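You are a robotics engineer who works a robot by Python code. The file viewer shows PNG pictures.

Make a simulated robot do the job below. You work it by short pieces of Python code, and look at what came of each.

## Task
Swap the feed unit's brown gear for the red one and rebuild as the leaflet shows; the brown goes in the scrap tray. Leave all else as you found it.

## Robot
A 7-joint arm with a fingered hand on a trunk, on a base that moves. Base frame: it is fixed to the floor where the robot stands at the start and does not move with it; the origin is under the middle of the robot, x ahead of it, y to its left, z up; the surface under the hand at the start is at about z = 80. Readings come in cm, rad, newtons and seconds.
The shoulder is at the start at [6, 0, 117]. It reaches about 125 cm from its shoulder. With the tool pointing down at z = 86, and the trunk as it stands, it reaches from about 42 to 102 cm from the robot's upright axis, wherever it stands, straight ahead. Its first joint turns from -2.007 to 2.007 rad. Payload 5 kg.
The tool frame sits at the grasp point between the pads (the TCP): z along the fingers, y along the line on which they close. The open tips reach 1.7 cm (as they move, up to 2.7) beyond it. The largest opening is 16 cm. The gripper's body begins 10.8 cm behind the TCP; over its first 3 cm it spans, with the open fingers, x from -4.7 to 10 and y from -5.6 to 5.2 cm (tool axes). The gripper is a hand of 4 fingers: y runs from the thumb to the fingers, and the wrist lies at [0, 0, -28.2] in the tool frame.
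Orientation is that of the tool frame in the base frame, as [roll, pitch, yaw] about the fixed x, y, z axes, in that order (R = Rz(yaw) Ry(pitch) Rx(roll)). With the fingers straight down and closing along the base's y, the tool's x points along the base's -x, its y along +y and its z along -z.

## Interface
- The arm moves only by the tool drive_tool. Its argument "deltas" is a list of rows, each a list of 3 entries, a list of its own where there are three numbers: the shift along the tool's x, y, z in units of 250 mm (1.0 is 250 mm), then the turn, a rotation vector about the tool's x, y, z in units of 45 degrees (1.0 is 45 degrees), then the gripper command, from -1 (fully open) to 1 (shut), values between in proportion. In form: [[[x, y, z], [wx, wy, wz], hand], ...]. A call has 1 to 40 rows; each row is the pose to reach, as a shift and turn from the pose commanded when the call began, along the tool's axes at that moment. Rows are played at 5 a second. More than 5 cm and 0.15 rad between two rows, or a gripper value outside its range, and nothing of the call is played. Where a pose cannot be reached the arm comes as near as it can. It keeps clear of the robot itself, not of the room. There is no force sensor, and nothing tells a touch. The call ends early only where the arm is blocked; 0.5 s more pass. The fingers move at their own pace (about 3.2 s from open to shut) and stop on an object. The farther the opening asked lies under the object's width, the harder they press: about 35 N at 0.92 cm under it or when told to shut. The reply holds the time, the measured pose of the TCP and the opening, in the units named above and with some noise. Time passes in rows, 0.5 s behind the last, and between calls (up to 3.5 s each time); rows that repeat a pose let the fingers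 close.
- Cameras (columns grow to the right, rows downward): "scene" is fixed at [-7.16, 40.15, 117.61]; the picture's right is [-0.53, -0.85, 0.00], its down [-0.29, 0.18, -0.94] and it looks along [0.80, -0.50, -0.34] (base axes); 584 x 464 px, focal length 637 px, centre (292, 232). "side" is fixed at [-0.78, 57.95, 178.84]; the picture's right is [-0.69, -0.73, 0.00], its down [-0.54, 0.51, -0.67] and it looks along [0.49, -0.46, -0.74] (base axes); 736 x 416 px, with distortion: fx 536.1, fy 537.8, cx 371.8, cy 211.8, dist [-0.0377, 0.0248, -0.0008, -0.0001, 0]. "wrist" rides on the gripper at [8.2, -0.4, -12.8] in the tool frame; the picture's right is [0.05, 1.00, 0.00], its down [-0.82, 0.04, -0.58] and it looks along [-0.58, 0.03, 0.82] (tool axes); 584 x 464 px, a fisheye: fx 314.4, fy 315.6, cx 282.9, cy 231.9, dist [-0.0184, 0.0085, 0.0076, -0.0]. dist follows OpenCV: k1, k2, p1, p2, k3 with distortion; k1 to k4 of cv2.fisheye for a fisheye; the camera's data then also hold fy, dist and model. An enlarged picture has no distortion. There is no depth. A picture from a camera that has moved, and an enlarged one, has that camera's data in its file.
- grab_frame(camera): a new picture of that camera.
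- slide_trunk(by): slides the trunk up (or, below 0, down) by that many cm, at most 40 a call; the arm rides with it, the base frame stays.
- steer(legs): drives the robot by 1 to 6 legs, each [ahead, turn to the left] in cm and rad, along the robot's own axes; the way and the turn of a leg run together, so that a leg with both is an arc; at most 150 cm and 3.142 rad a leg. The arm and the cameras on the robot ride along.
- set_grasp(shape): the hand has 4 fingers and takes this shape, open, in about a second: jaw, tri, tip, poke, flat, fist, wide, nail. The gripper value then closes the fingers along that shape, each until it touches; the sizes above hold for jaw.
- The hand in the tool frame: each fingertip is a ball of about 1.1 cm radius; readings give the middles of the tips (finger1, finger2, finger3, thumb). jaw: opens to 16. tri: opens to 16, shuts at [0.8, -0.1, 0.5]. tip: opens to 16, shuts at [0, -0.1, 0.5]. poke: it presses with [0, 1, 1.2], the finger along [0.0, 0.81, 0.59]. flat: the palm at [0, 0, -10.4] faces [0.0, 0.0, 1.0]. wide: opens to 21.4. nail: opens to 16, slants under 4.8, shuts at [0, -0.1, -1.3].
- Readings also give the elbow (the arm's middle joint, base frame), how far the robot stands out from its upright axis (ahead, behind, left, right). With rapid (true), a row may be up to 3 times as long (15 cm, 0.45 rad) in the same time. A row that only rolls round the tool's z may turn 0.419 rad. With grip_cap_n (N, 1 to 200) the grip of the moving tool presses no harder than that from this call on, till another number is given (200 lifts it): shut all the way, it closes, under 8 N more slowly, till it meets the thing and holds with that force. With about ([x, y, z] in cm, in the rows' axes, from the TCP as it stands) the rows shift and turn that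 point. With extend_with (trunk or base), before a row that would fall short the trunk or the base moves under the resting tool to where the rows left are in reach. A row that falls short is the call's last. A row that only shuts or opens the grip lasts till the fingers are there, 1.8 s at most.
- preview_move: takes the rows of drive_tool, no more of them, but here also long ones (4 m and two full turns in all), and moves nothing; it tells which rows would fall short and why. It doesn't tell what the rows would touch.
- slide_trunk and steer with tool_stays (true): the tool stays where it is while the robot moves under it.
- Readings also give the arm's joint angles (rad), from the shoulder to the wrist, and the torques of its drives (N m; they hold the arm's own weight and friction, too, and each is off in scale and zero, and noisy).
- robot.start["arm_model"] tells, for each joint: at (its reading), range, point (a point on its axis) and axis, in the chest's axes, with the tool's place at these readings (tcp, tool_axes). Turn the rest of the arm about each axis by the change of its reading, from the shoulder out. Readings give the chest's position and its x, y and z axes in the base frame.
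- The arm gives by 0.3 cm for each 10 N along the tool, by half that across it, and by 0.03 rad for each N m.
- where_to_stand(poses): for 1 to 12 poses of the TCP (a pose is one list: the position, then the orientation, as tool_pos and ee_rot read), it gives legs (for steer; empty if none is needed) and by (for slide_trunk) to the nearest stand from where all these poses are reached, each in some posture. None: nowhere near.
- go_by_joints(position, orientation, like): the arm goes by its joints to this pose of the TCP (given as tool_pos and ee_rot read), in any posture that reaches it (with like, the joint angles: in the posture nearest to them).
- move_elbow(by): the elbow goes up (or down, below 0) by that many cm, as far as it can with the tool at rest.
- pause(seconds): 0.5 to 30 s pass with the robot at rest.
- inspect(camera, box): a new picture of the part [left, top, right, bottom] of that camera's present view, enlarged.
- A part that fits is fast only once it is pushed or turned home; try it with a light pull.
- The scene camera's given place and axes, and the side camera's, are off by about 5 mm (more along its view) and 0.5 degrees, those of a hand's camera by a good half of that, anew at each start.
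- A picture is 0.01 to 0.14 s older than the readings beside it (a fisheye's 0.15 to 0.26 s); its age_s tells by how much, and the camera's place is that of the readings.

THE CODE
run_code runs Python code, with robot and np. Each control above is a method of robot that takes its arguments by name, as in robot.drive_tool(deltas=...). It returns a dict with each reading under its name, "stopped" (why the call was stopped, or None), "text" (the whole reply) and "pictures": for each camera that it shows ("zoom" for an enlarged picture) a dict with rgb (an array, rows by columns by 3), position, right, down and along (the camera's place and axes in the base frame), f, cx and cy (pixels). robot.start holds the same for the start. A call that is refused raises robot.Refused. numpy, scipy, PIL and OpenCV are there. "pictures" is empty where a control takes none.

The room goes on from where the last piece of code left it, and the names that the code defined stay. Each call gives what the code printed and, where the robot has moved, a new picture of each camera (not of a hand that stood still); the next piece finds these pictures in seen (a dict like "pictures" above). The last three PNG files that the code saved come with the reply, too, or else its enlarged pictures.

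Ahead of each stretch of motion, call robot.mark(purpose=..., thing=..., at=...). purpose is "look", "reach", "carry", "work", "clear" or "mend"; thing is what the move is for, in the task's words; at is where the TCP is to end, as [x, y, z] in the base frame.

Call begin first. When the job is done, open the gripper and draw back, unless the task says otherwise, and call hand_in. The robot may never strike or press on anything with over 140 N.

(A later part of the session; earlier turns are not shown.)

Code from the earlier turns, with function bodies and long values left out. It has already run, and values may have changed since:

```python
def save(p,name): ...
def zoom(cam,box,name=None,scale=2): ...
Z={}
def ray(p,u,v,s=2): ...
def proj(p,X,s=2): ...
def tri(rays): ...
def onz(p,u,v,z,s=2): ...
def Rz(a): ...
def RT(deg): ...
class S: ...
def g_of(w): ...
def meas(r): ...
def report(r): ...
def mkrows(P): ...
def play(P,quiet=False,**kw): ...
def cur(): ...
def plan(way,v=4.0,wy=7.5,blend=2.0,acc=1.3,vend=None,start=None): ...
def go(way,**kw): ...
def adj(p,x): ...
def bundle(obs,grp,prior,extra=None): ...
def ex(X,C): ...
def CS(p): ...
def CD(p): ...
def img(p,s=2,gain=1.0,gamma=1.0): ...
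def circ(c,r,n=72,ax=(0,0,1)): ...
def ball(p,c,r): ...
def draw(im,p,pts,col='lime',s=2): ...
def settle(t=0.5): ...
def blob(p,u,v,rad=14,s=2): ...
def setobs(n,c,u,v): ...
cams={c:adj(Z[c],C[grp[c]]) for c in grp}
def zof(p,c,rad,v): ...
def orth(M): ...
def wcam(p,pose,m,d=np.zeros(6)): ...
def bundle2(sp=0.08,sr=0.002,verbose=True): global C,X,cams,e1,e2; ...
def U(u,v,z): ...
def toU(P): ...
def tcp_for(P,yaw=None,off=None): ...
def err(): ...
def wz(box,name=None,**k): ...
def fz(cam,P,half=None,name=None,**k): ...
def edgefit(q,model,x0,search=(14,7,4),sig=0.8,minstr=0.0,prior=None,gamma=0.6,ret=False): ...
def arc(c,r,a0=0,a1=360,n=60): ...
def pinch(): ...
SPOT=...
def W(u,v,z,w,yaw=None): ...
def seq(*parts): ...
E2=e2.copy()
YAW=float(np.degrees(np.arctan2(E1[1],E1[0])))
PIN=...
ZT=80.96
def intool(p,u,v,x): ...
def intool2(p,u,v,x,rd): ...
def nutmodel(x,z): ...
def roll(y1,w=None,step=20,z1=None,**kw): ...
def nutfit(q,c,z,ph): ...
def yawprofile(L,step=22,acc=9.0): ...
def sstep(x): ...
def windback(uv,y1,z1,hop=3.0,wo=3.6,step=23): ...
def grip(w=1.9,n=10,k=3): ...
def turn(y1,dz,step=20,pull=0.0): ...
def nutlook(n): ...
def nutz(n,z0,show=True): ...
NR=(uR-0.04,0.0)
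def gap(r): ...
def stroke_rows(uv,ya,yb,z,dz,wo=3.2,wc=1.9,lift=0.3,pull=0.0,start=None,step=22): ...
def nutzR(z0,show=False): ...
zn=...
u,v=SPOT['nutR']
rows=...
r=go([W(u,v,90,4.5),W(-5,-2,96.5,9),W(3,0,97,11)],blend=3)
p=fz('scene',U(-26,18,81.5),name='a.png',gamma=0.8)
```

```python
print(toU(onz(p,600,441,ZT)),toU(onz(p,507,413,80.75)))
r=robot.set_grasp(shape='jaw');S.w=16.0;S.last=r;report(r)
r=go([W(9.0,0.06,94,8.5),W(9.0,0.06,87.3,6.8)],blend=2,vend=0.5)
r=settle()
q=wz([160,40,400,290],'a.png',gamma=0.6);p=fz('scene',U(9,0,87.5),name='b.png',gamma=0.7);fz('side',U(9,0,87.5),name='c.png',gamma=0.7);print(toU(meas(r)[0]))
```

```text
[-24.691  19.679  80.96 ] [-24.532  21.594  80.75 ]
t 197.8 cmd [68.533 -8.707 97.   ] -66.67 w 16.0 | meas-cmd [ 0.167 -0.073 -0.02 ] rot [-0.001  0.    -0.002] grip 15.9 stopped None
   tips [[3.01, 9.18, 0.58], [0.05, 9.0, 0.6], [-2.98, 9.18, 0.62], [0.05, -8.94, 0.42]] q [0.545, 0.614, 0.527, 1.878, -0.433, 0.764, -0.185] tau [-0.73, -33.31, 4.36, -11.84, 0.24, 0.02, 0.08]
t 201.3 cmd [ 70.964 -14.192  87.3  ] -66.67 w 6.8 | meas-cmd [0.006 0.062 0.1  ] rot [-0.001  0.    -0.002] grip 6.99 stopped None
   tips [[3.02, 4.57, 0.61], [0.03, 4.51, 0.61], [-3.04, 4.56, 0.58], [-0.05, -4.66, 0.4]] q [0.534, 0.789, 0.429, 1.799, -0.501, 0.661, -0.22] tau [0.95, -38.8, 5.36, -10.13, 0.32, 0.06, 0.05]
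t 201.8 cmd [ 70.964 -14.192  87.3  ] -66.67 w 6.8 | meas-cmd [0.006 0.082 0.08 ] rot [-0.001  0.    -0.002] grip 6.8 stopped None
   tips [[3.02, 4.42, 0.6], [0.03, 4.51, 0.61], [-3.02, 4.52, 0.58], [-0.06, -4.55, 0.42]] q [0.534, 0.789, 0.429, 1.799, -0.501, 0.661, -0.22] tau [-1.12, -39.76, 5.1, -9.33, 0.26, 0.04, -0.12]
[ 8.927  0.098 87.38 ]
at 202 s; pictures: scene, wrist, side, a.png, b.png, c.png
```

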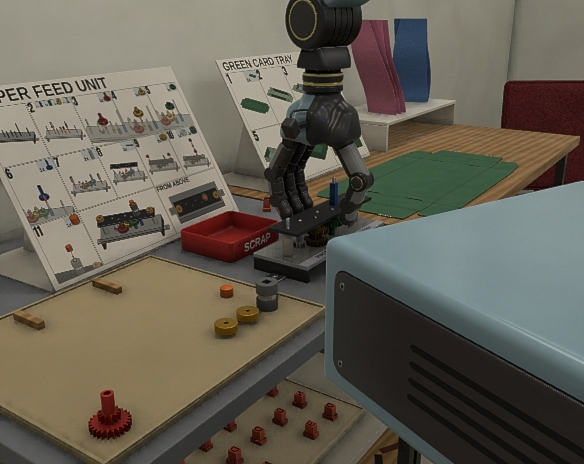

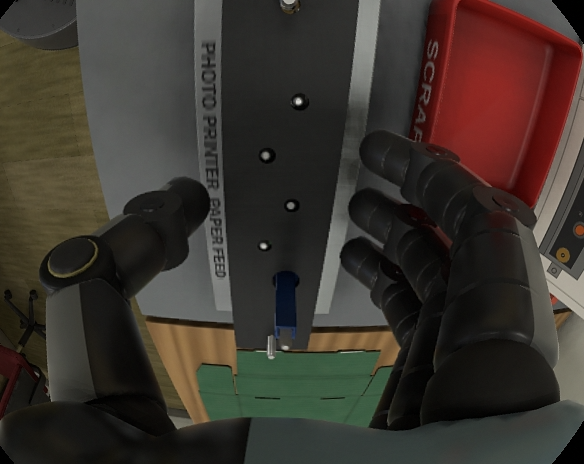

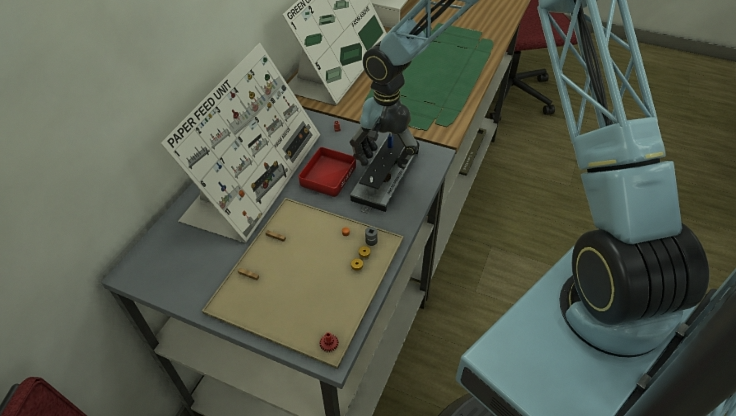

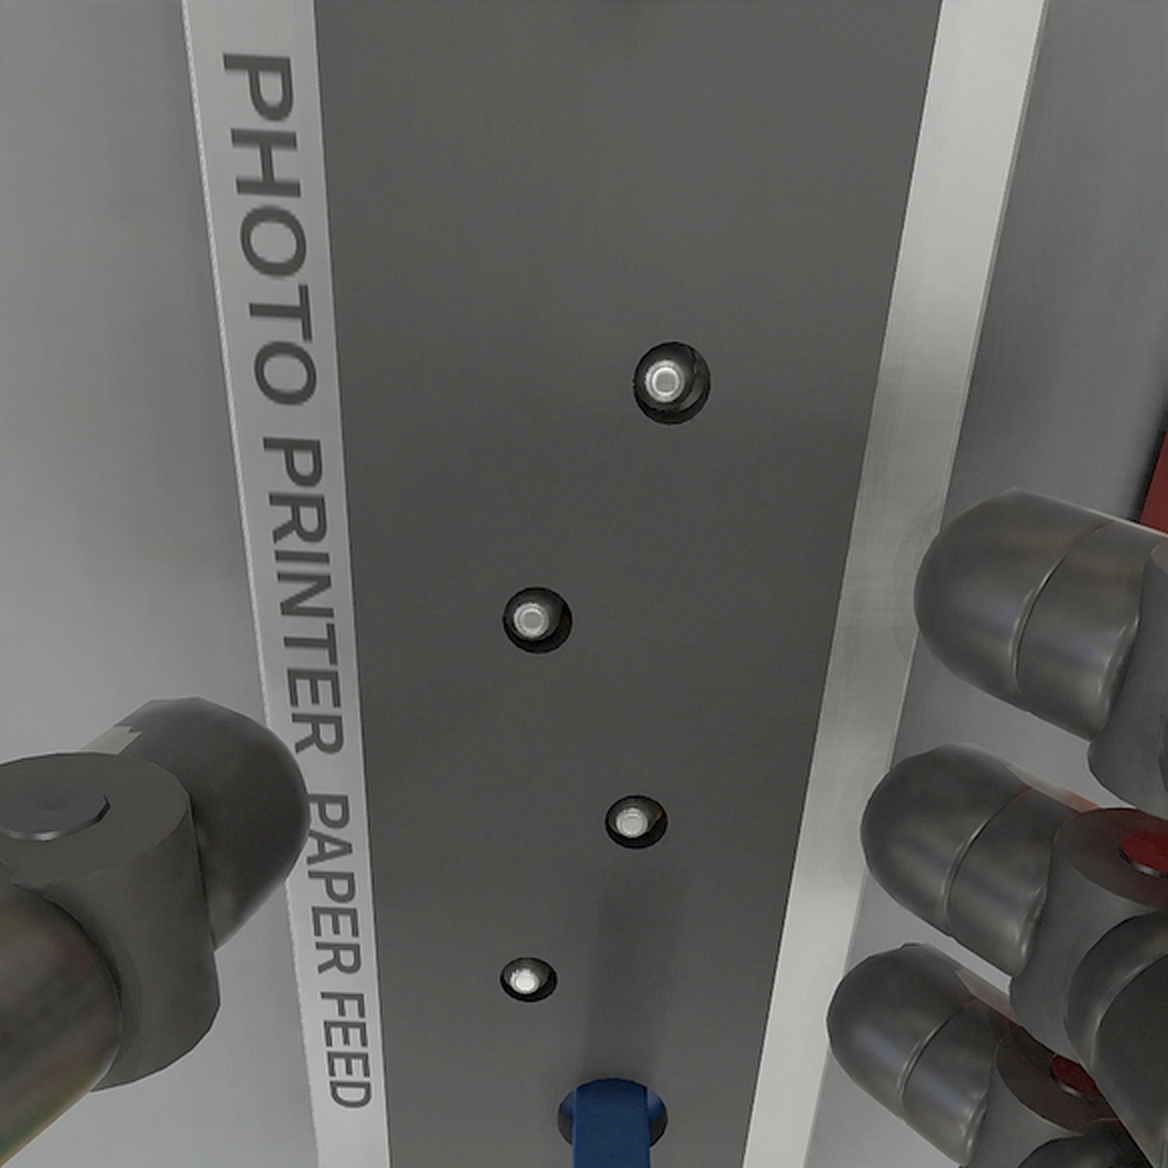

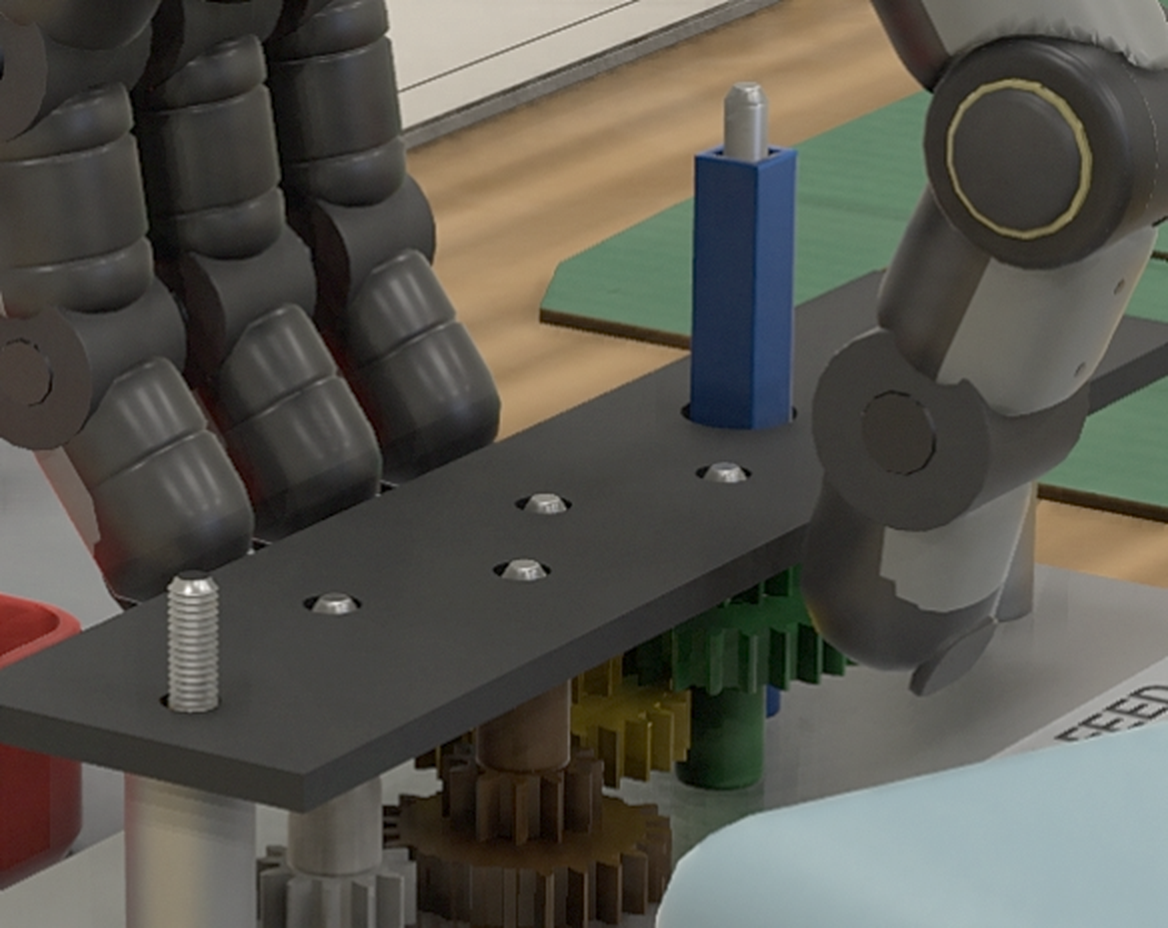

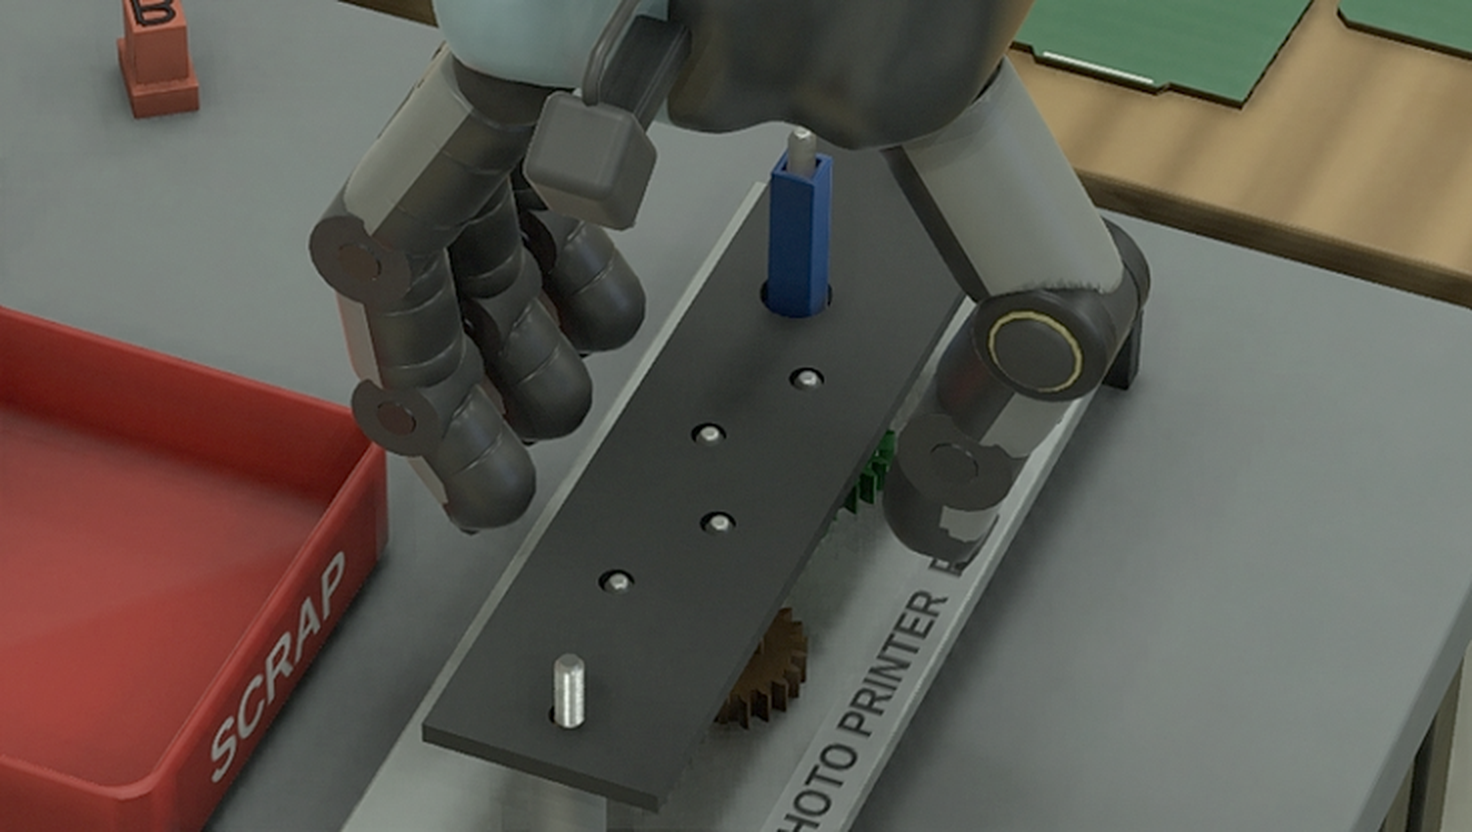

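```python
c=S.p+[0,0,-0.09]-0.03*E2
r=play([[*c,YAW,5.9],[*c,YAW,5.0],[*c,YAW,4.2],[*c,YAW,4.2]],grip_cap_n=18)
r=settle()
q=wz([160,40,400,290],'a.png',gamma=0.6);p=fz('scene',U(9,0,87.5),name='b.png',gamma=0.7);print(toU(meas(r)[0]))
```

```text
t 203.6 cmd [ 70.937 -14.204  87.21 ] -66.67 w 4.2 | meas-cmd [-0.047 -0.196  0.   ] rot [-0.001  0.    -0.002] grip 4.88 stopped None
   tips [[3.08, 3.43, 0.55], [0.02, 3.54, 0.59], [-3.0, 3.53, 0.6], [0.02, -3.47, 0.26]] q [0.536, 0.789, 0.429, 1.799, -0.501, 0.661, -0.222] tau [-0.59, -37.58, 5.52, -10.01, 0.22, 0.29, 0.4]
t 204.2 cmd [ 70.937 -14.204  87.21 ] -66.67 w 4.2 | meas-cmd [-0.037 -0.196  0.02 ] rot [-0.001  0.    -0.002] grip 4.82 stopped None
   tips [[3.08, 3.43, 0.55], [0.02, 3.54, 0.59], [-3.0, 3.53, 0.6], [-0.01, -3.48, 0.34]] q [0.536, 0.789, 0.429, 1.799, -0.501, 0.661, -0.222] tau [-1.93, -38.6, 4.35, -10.75, 0.18, -0.03, 0.22]
[ 9.165 -0.081 87.23 ]
at 204 s; pictures: scene, wrist, side, a.png, b.png
```

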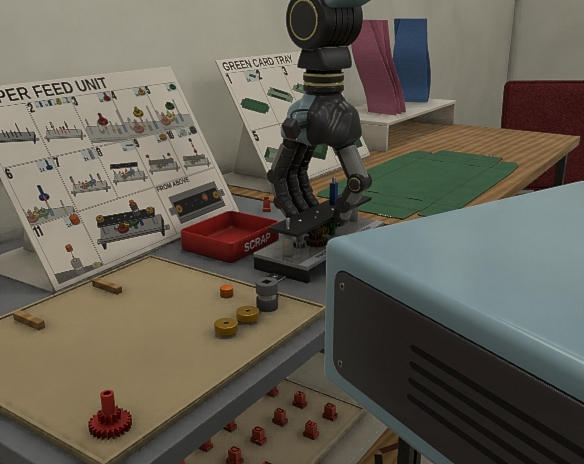

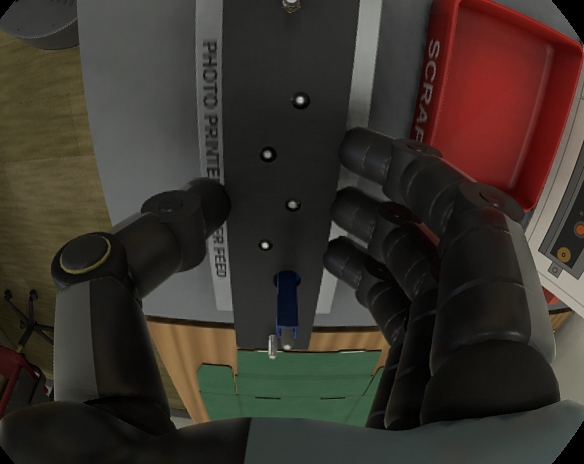

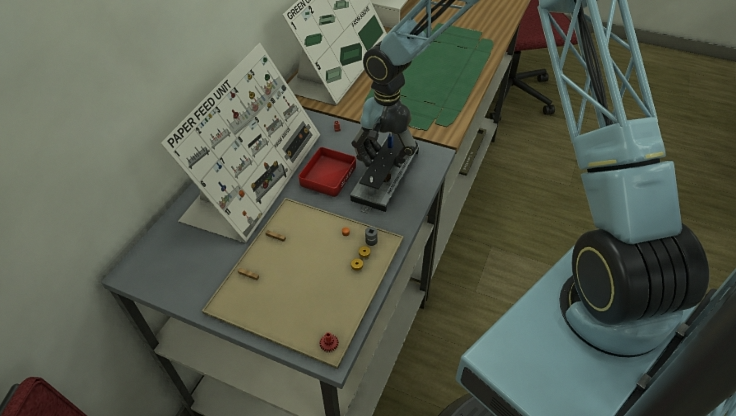

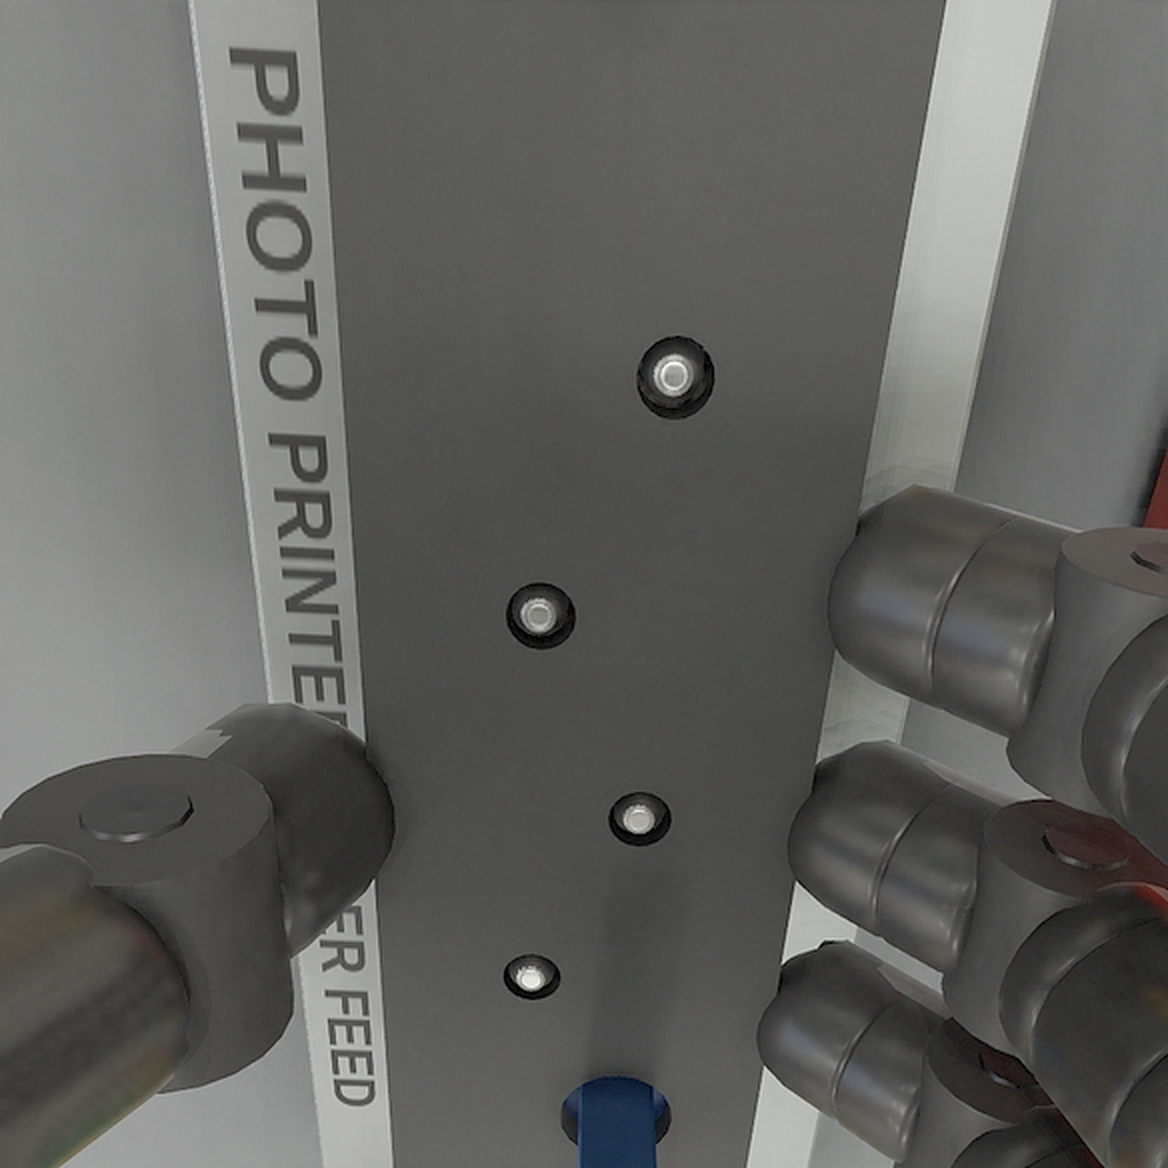

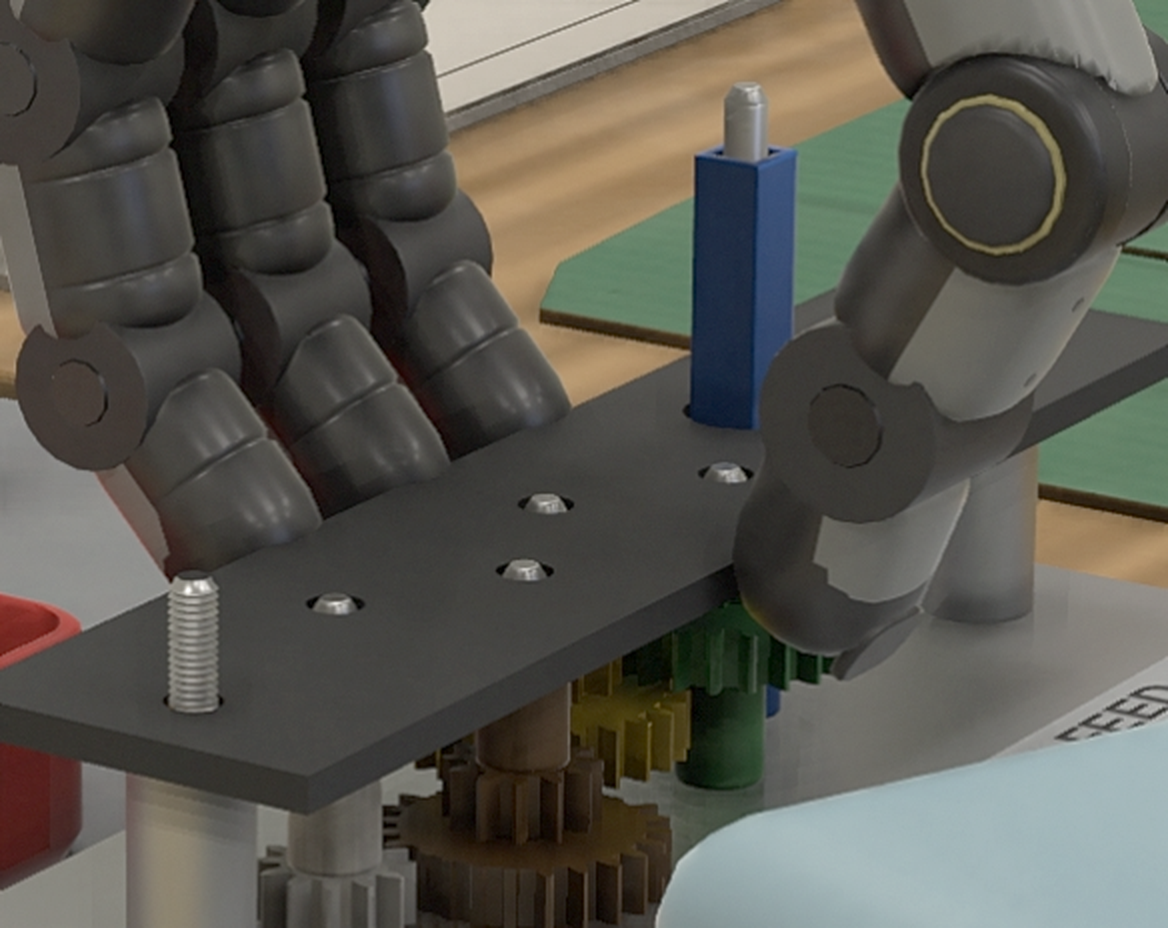

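```python
PLATEGRIP=cur().copy();plateq0=q
robot.mark(purpose='carry',thing='top plate',at=U(-27.25,14.7,82.65).tolist())
r=go([[*(S.p+[0,0,6.0]),YAW,4.2]],v=0.7,acc=0.25)
q=wz([160,40,400,290],'a.png',gamma=0.6);p=fz('scene',U(9,0,88),half=62,name='b.png',gamma=0.7);
```

```text
t 206.8 cmd [ 70.937 -14.204  93.21 ] -66.67 w 4.2 | meas-cmd [ 0.163 -0.056 -0.14 ] rot [-0.    -0.002 -0.002] grip 4.83 stopped None
   tips [[3.08, 3.43, 0.55], [0.02, 3.54, 0.59], [-3.0, 3.53, 0.6], [-0.01, -3.48, 0.34]] q [0.578, 0.71, 0.489, 1.796, -0.466, 0.75, -0.248] tau [-0.6, -36.6, 5.66, -13.98, 0.25, 0.16, 0.05]
at 207 s; pictures: scene, wrist, side, a.png, b.png
```

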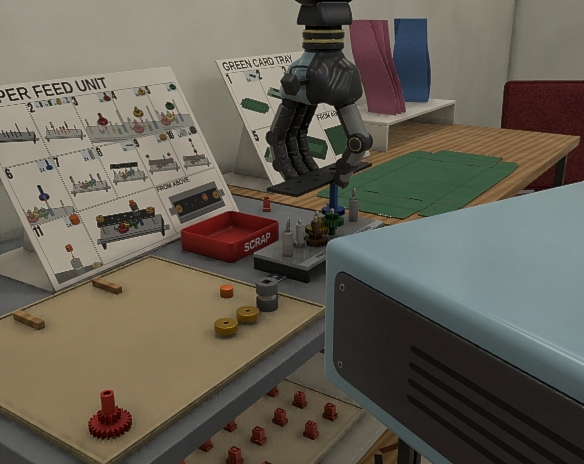

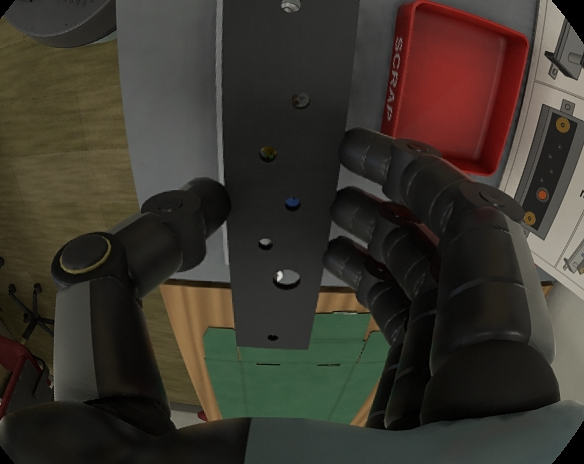

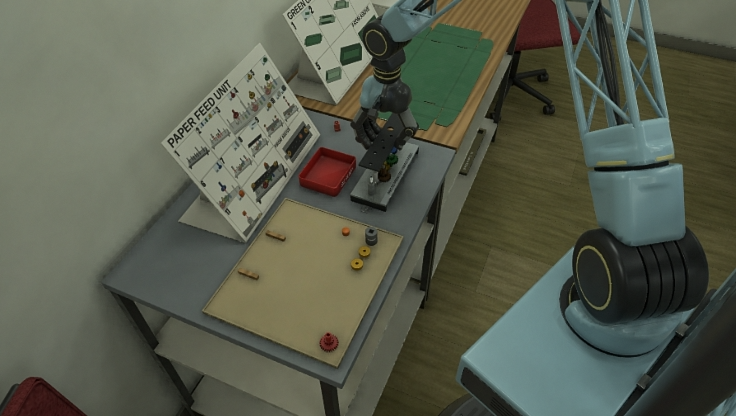

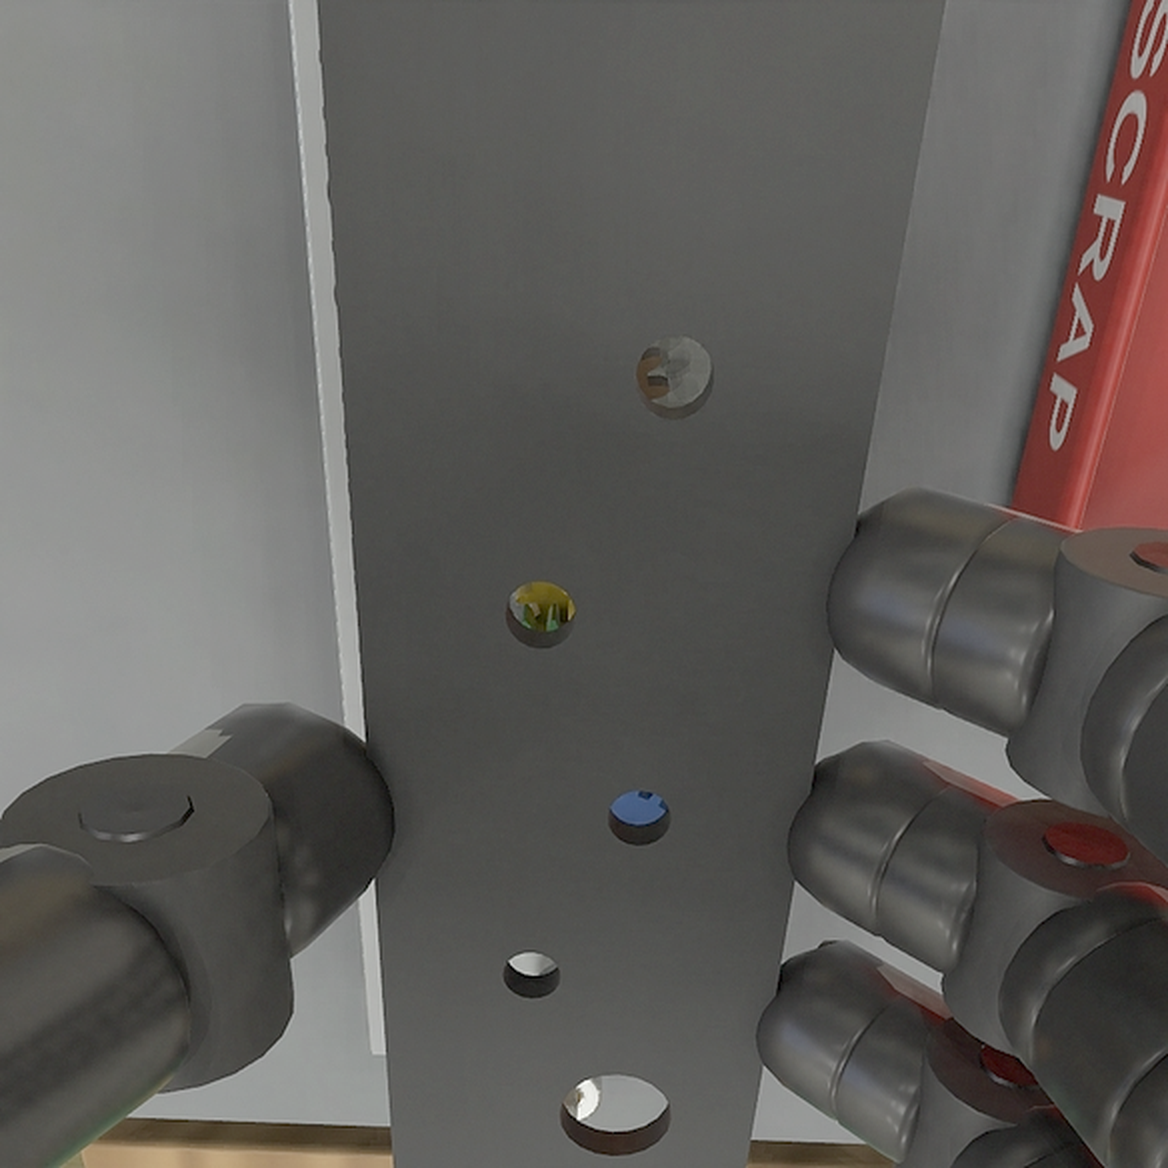

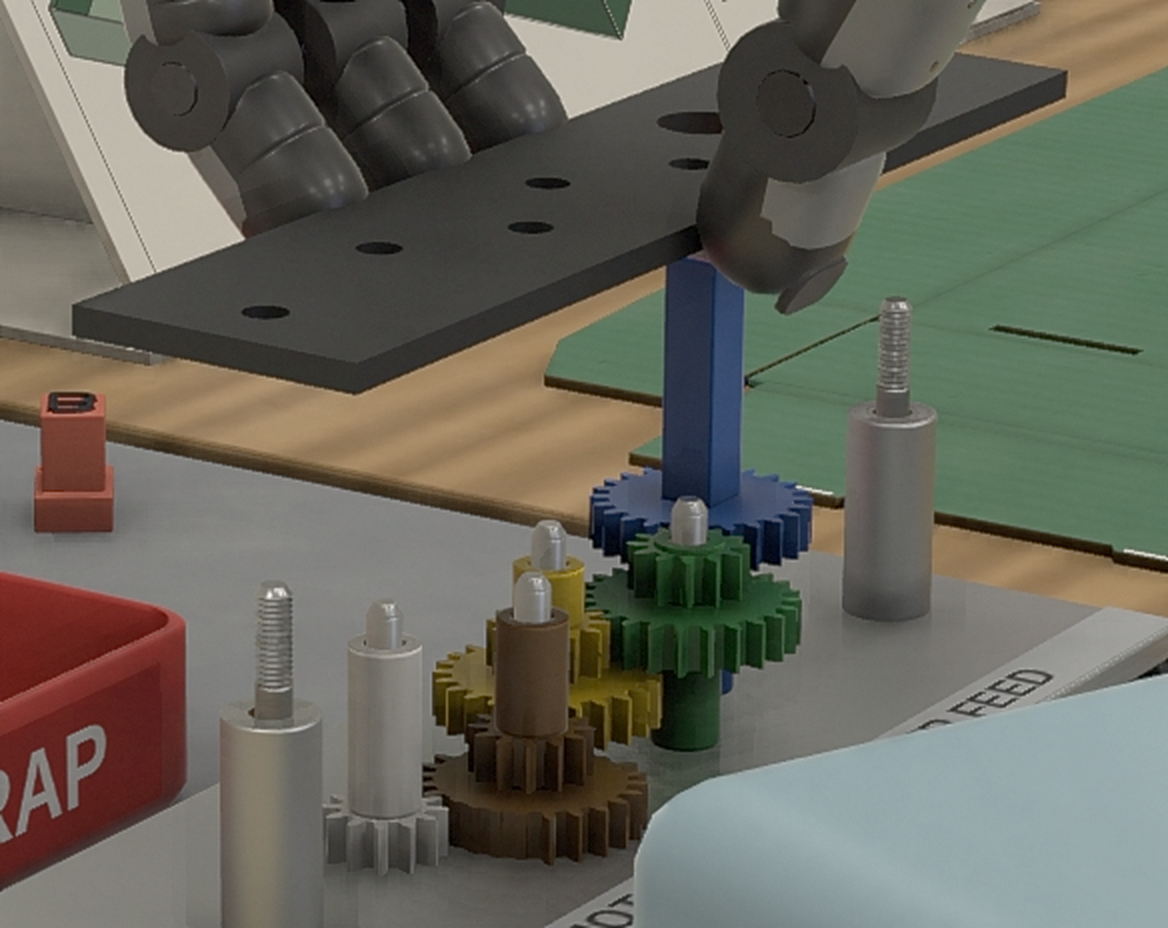

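```python
PL=(-27.25,14.7)
r=go([W(-18,11,93.5,4.2),W(*PL,88,4.2),W(*PL,82.66,4.2)],blend=3.5,v=3.5,acc=1.0,vend=0.35)
p=fz('scene',U(-31,14,82.3),name='a.png',gamma=0.7);fz('side',U(*PL,82.5),half=75,name='b.png',gamma=0.7);
```

```text
t 211.1 cmd [70.051 24.892 82.66 ] -66.67 w 4.2 | meas-cmd [ 0.029 -0.122  0.14 ] rot [-0.001  0.    -0.002] grip 4.83 stopped None
   tips [[3.08, 3.43, 0.55], [0.02, 3.54, 0.59], [-3.0, 3.53, 0.6], [-0.01, -3.48, 0.34]] q [-0.084, 0.88, 0.394, 1.728, -0.52, 0.639, 0.368] tau [-1.24, -42.36, 4.62, -11.07, 0.22, 0.09, 0.26]
at 211 s; pictures: scene, wrist, side, a.png, b.png
```

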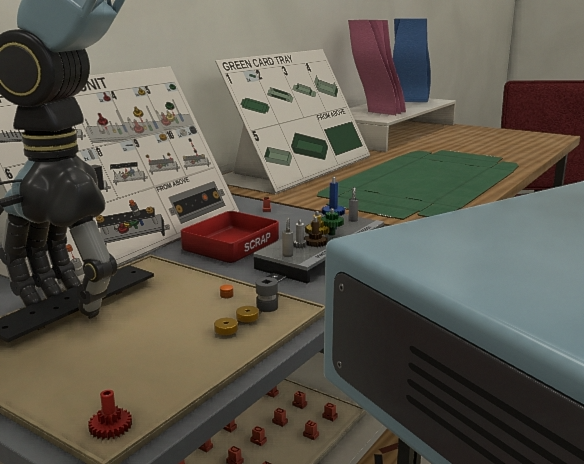

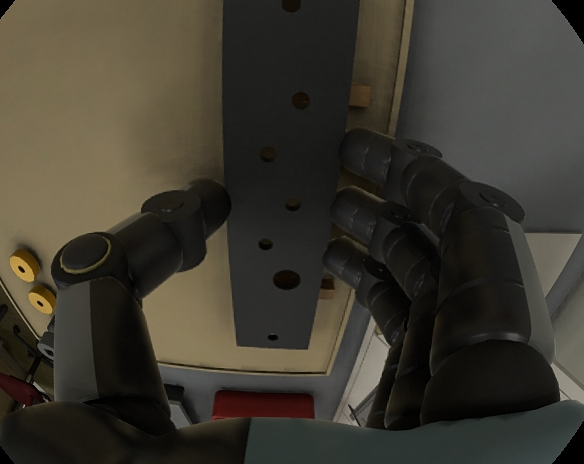

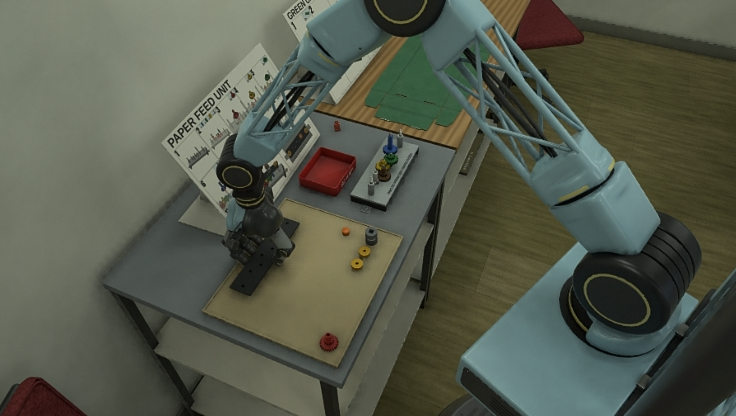

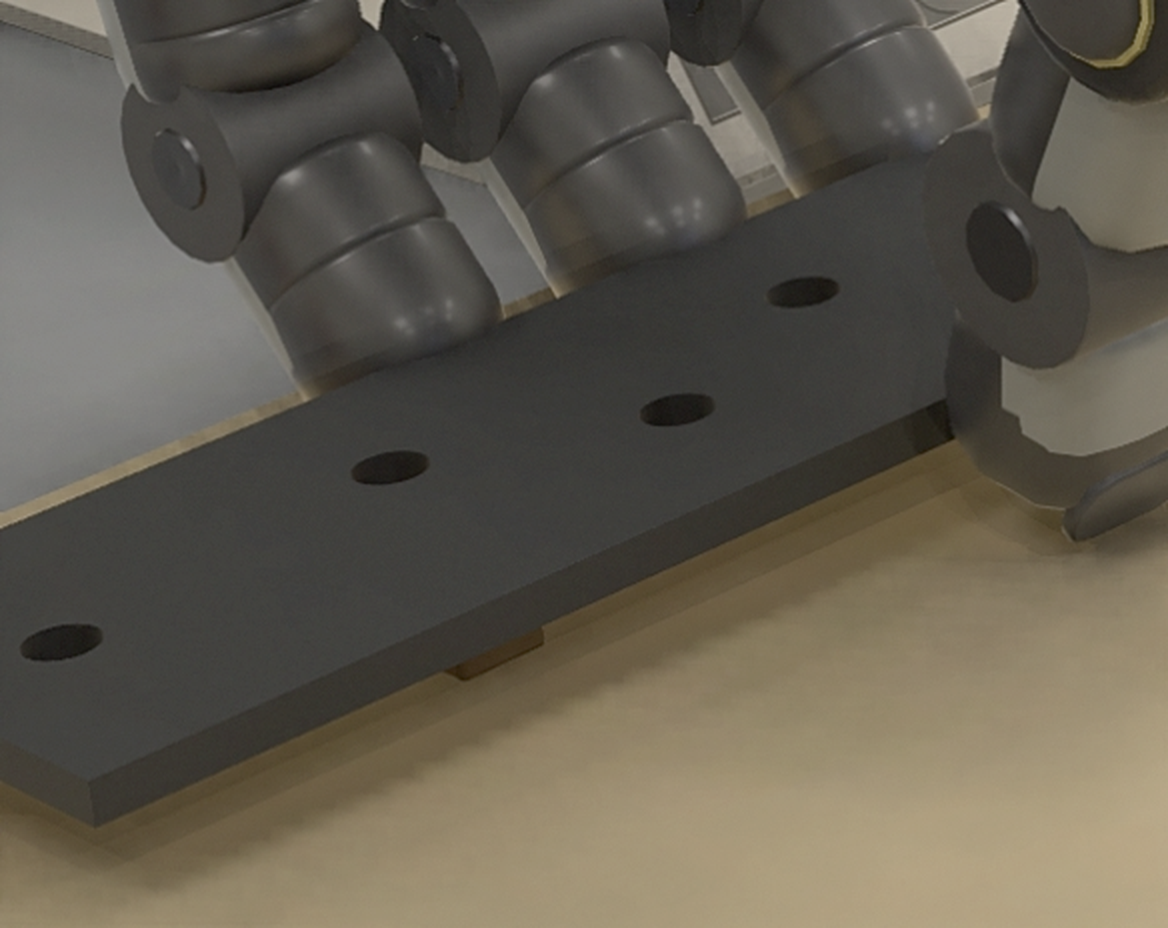

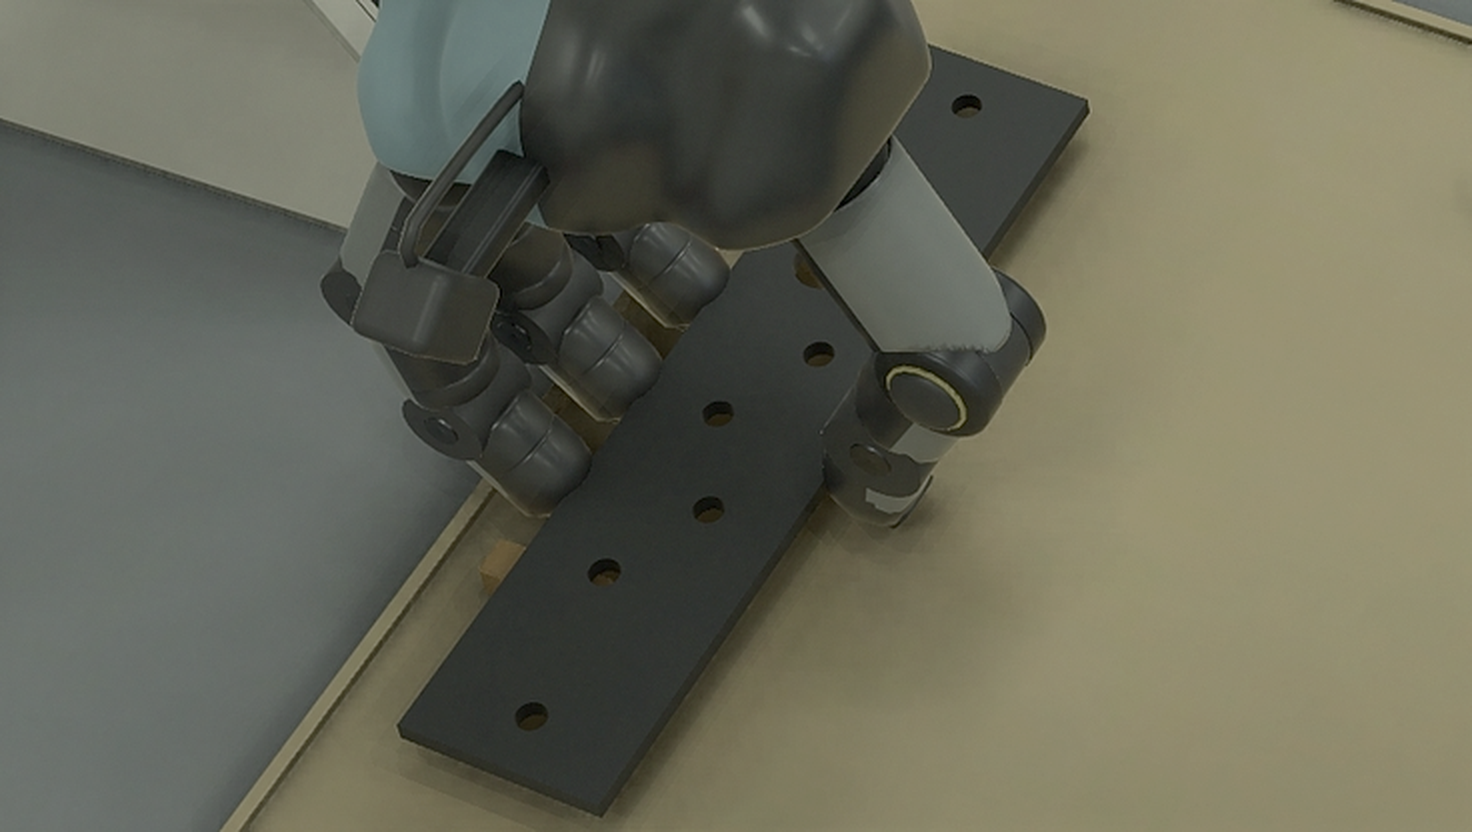

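```python
p2=fz('side',U(*PL,82.5),half=75)
for a,b in[((91,781),(601,803)),((61,642),(531,716)),((389,467),(604,572)),((802,291),(718,413))]:
    P,e=tri([ray(p,*a),ray(p2,*b)]);print(toU(P),np.round(e,3))
Z['g1']=fz('scene',U(9,0,86),name='a.png',gamma=0.7);Z['g2']=fz('side',U(9,0,85.5),name='b.png',gamma=0.7)
```

```text
[-37.602  12.118  82.393] [0.026 0.026]
[-36.248  14.742  82.447] [0.001 0.001]
[-32.261  15.335  82.478] [0.002 0.002]
[-27.323  15.328  82.476] [0.001 0.001]
at 211 s; pictures: a.png, b.png
```

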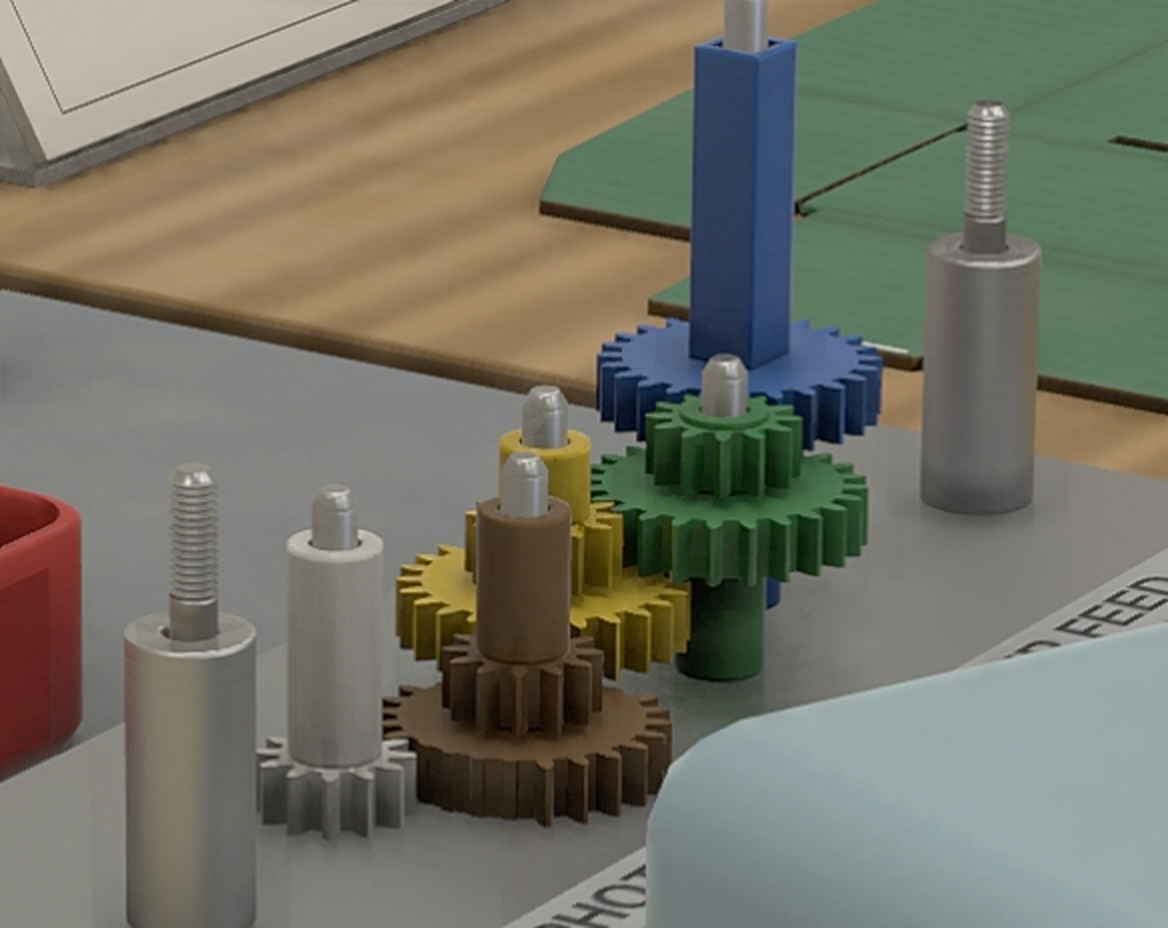

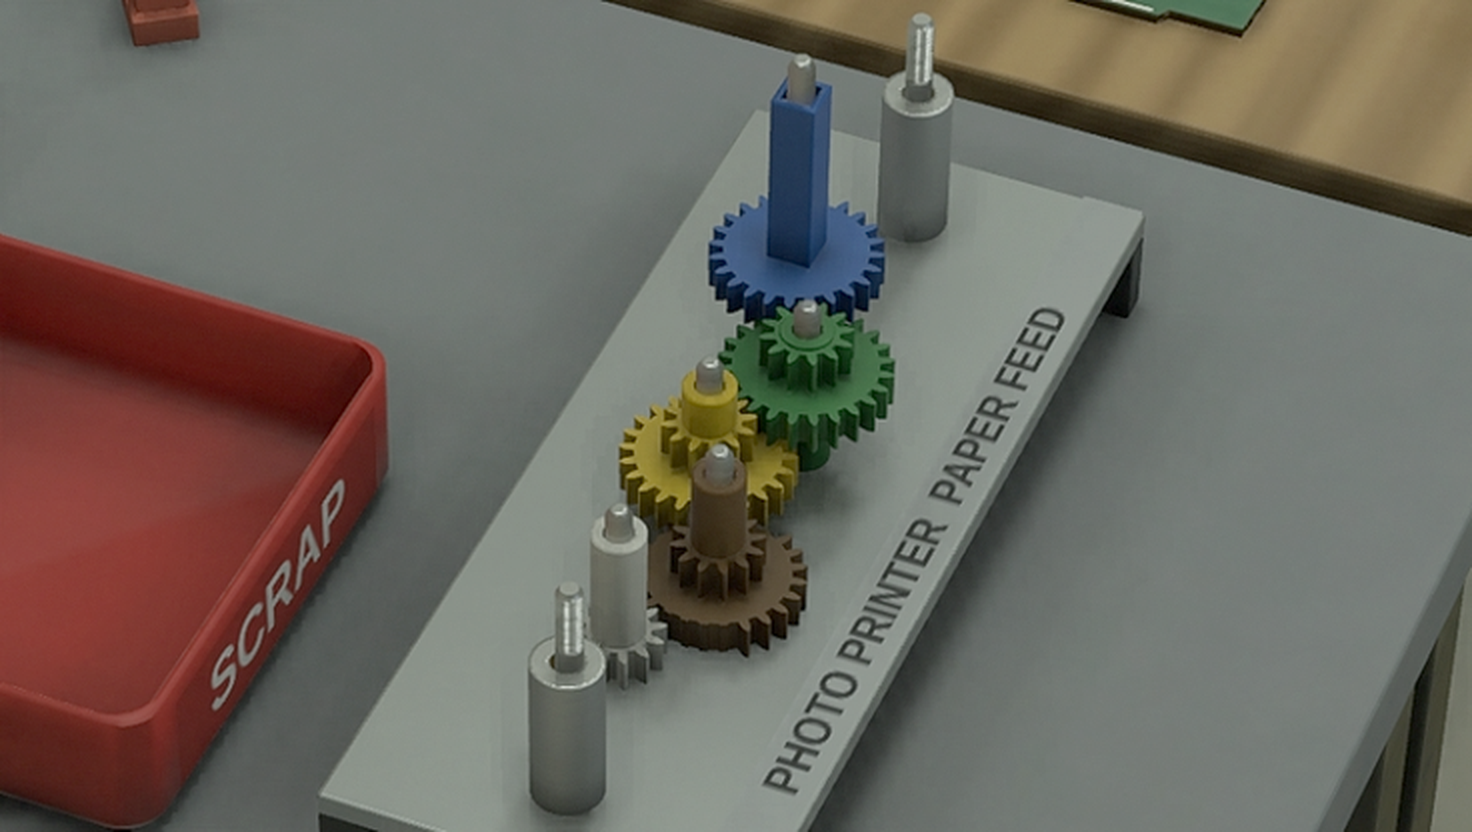

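```python
p=Z['g1']
for n,pin,rad,v in[('brown wheel bot','brown',1.98,827),('brown wheel top','brown',1.98,764),('brown pin top','brown',1.07,678),('brown hub top','brown',.62,519),('yellow wheel bot','yellow',1.98,686),('yellow hub top','yellow',.62,453),('green wheel bot','green',1.98,587),('green wheel top','green',1.98,530),('green pin bot','green',1.07,498),('green pin top','green',1.07,437),('blue wheel bot','blue',1.98,458),('white top','white',.62,561),('white bot','white',1.07,840),('standoff top','nutL',.85,655)]:
    print(n,round(zof(p,U(*PIN[pin][:2],87),rad,v),2))
print('blue shaft top',tri([ray(p,757,55),ray(Z['g2'],812,113)])[0],'blue wheel top',tri([ray(p,753,367),ray(Z['g2'],809,266)])[0])
r=play([W(*PL,82.55,4.2),W(*PL,82.47,4.2)],quiet=True)
PLATEPUT=cur().copy()
robot.mark(purpose='clear',thing='top plate',at=U(*PL,88).tolist())
r=play([W(*PL,82.47,5.4),W(*PL,82.5,6.0),W(*PL,82.6,6.2)])
robot.mark(purpose='reach',thing='blue gear',at=U(*PIN['blue'][:2],90).tolist())
r=go([W(*PL,88,6.4),W(-12,4,96,11),W(2,0.6,97,15)],blend=3)
r=robot.set_grasp(shape='tip');S.w=16.0;S.last=r;report(r)
p=fz('scene',U(-31,14,82.3),name='a.png',gamma=0.7);p2=fz('side',U(*PL,82.5),half=75,name='b.png',gamma=0.7)
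```

```text
brown wheel bot 82.72
brown wheel top 83.56
brown pin top 84.39
brown hub top 86.35
yellow wheel bot 83.62
yellow hub top 86.34
green wheel bot 84.5
green wheel top 85.28
green pin bot 85.42
green pin top 86.26
blue wheel bot 85.36
white top 86.26
white bot 82.72
standoff top 86.41
blue shaft top [ 72.732 -18.103  90.565] blue wheel top [ 72.784 -18.181  86.211]
t 213.4 cmd [70.051 24.892 82.6  ] -66.67 w 6.2 | meas-cmd [-0.001 -0.072  0.2  ] rot [ 0.001 -0.001 -0.003] grip 6.41 stopped None
   tips [[2.98, 4.39, 0.58], [0.02, 4.35, 0.6], [-3.01, 4.37, 0.65], [-0.06, -4.29, 0.38]] q [-0.084, 0.881, 0.393, 1.728, -0.522, 0.635, 0.37] tau [-1.78, -40.3, 5.36, -10.18, 0.25, 0.07, 0.39]
t 216.5 cmd [68.688 -7.551 97.   ] -66.67 w 15.0 | meas-cmd [-0.108  0.061 -0.01 ] rot [ 0.001 -0.001 -0.003] grip 10.93 stopped None
   tips [[3.05, 6.84, 0.64], [-0.02, 6.87, 0.68], [-2.99, 6.86, 0.76], [-0.11, -7.0, 0.37]] q [0.52, 0.607, 0.518, 1.885, -0.422, 0.757, -0.173] tau [-1.79, -34.32, 5.74, -11.22, 0.18, -0.19, 0.08]
t 217.4 cmd [68.688 -7.551 97.   ] -66.67 w 16.0 | meas-cmd [-0.108  0.081 -0.02 ] rot [-0.     0.001 -0.003] grip 15.95 stopped None
   tips [[3.07, 12.07, -1.18], [-0.01, 9.07, 0.61], [-3.03, 12.07, -1.22], [-0.05, -9.26, 0.46]] q [0.518, 0.607, 0.517, 1.885, -0.424, 0.757, -0.171] tau [-0.84, -33.53, 5.0, -12.74, 0.38, -0.13, -0.1]
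at 217 s; pictures: scene, wrist, side, a.png, b.png
```

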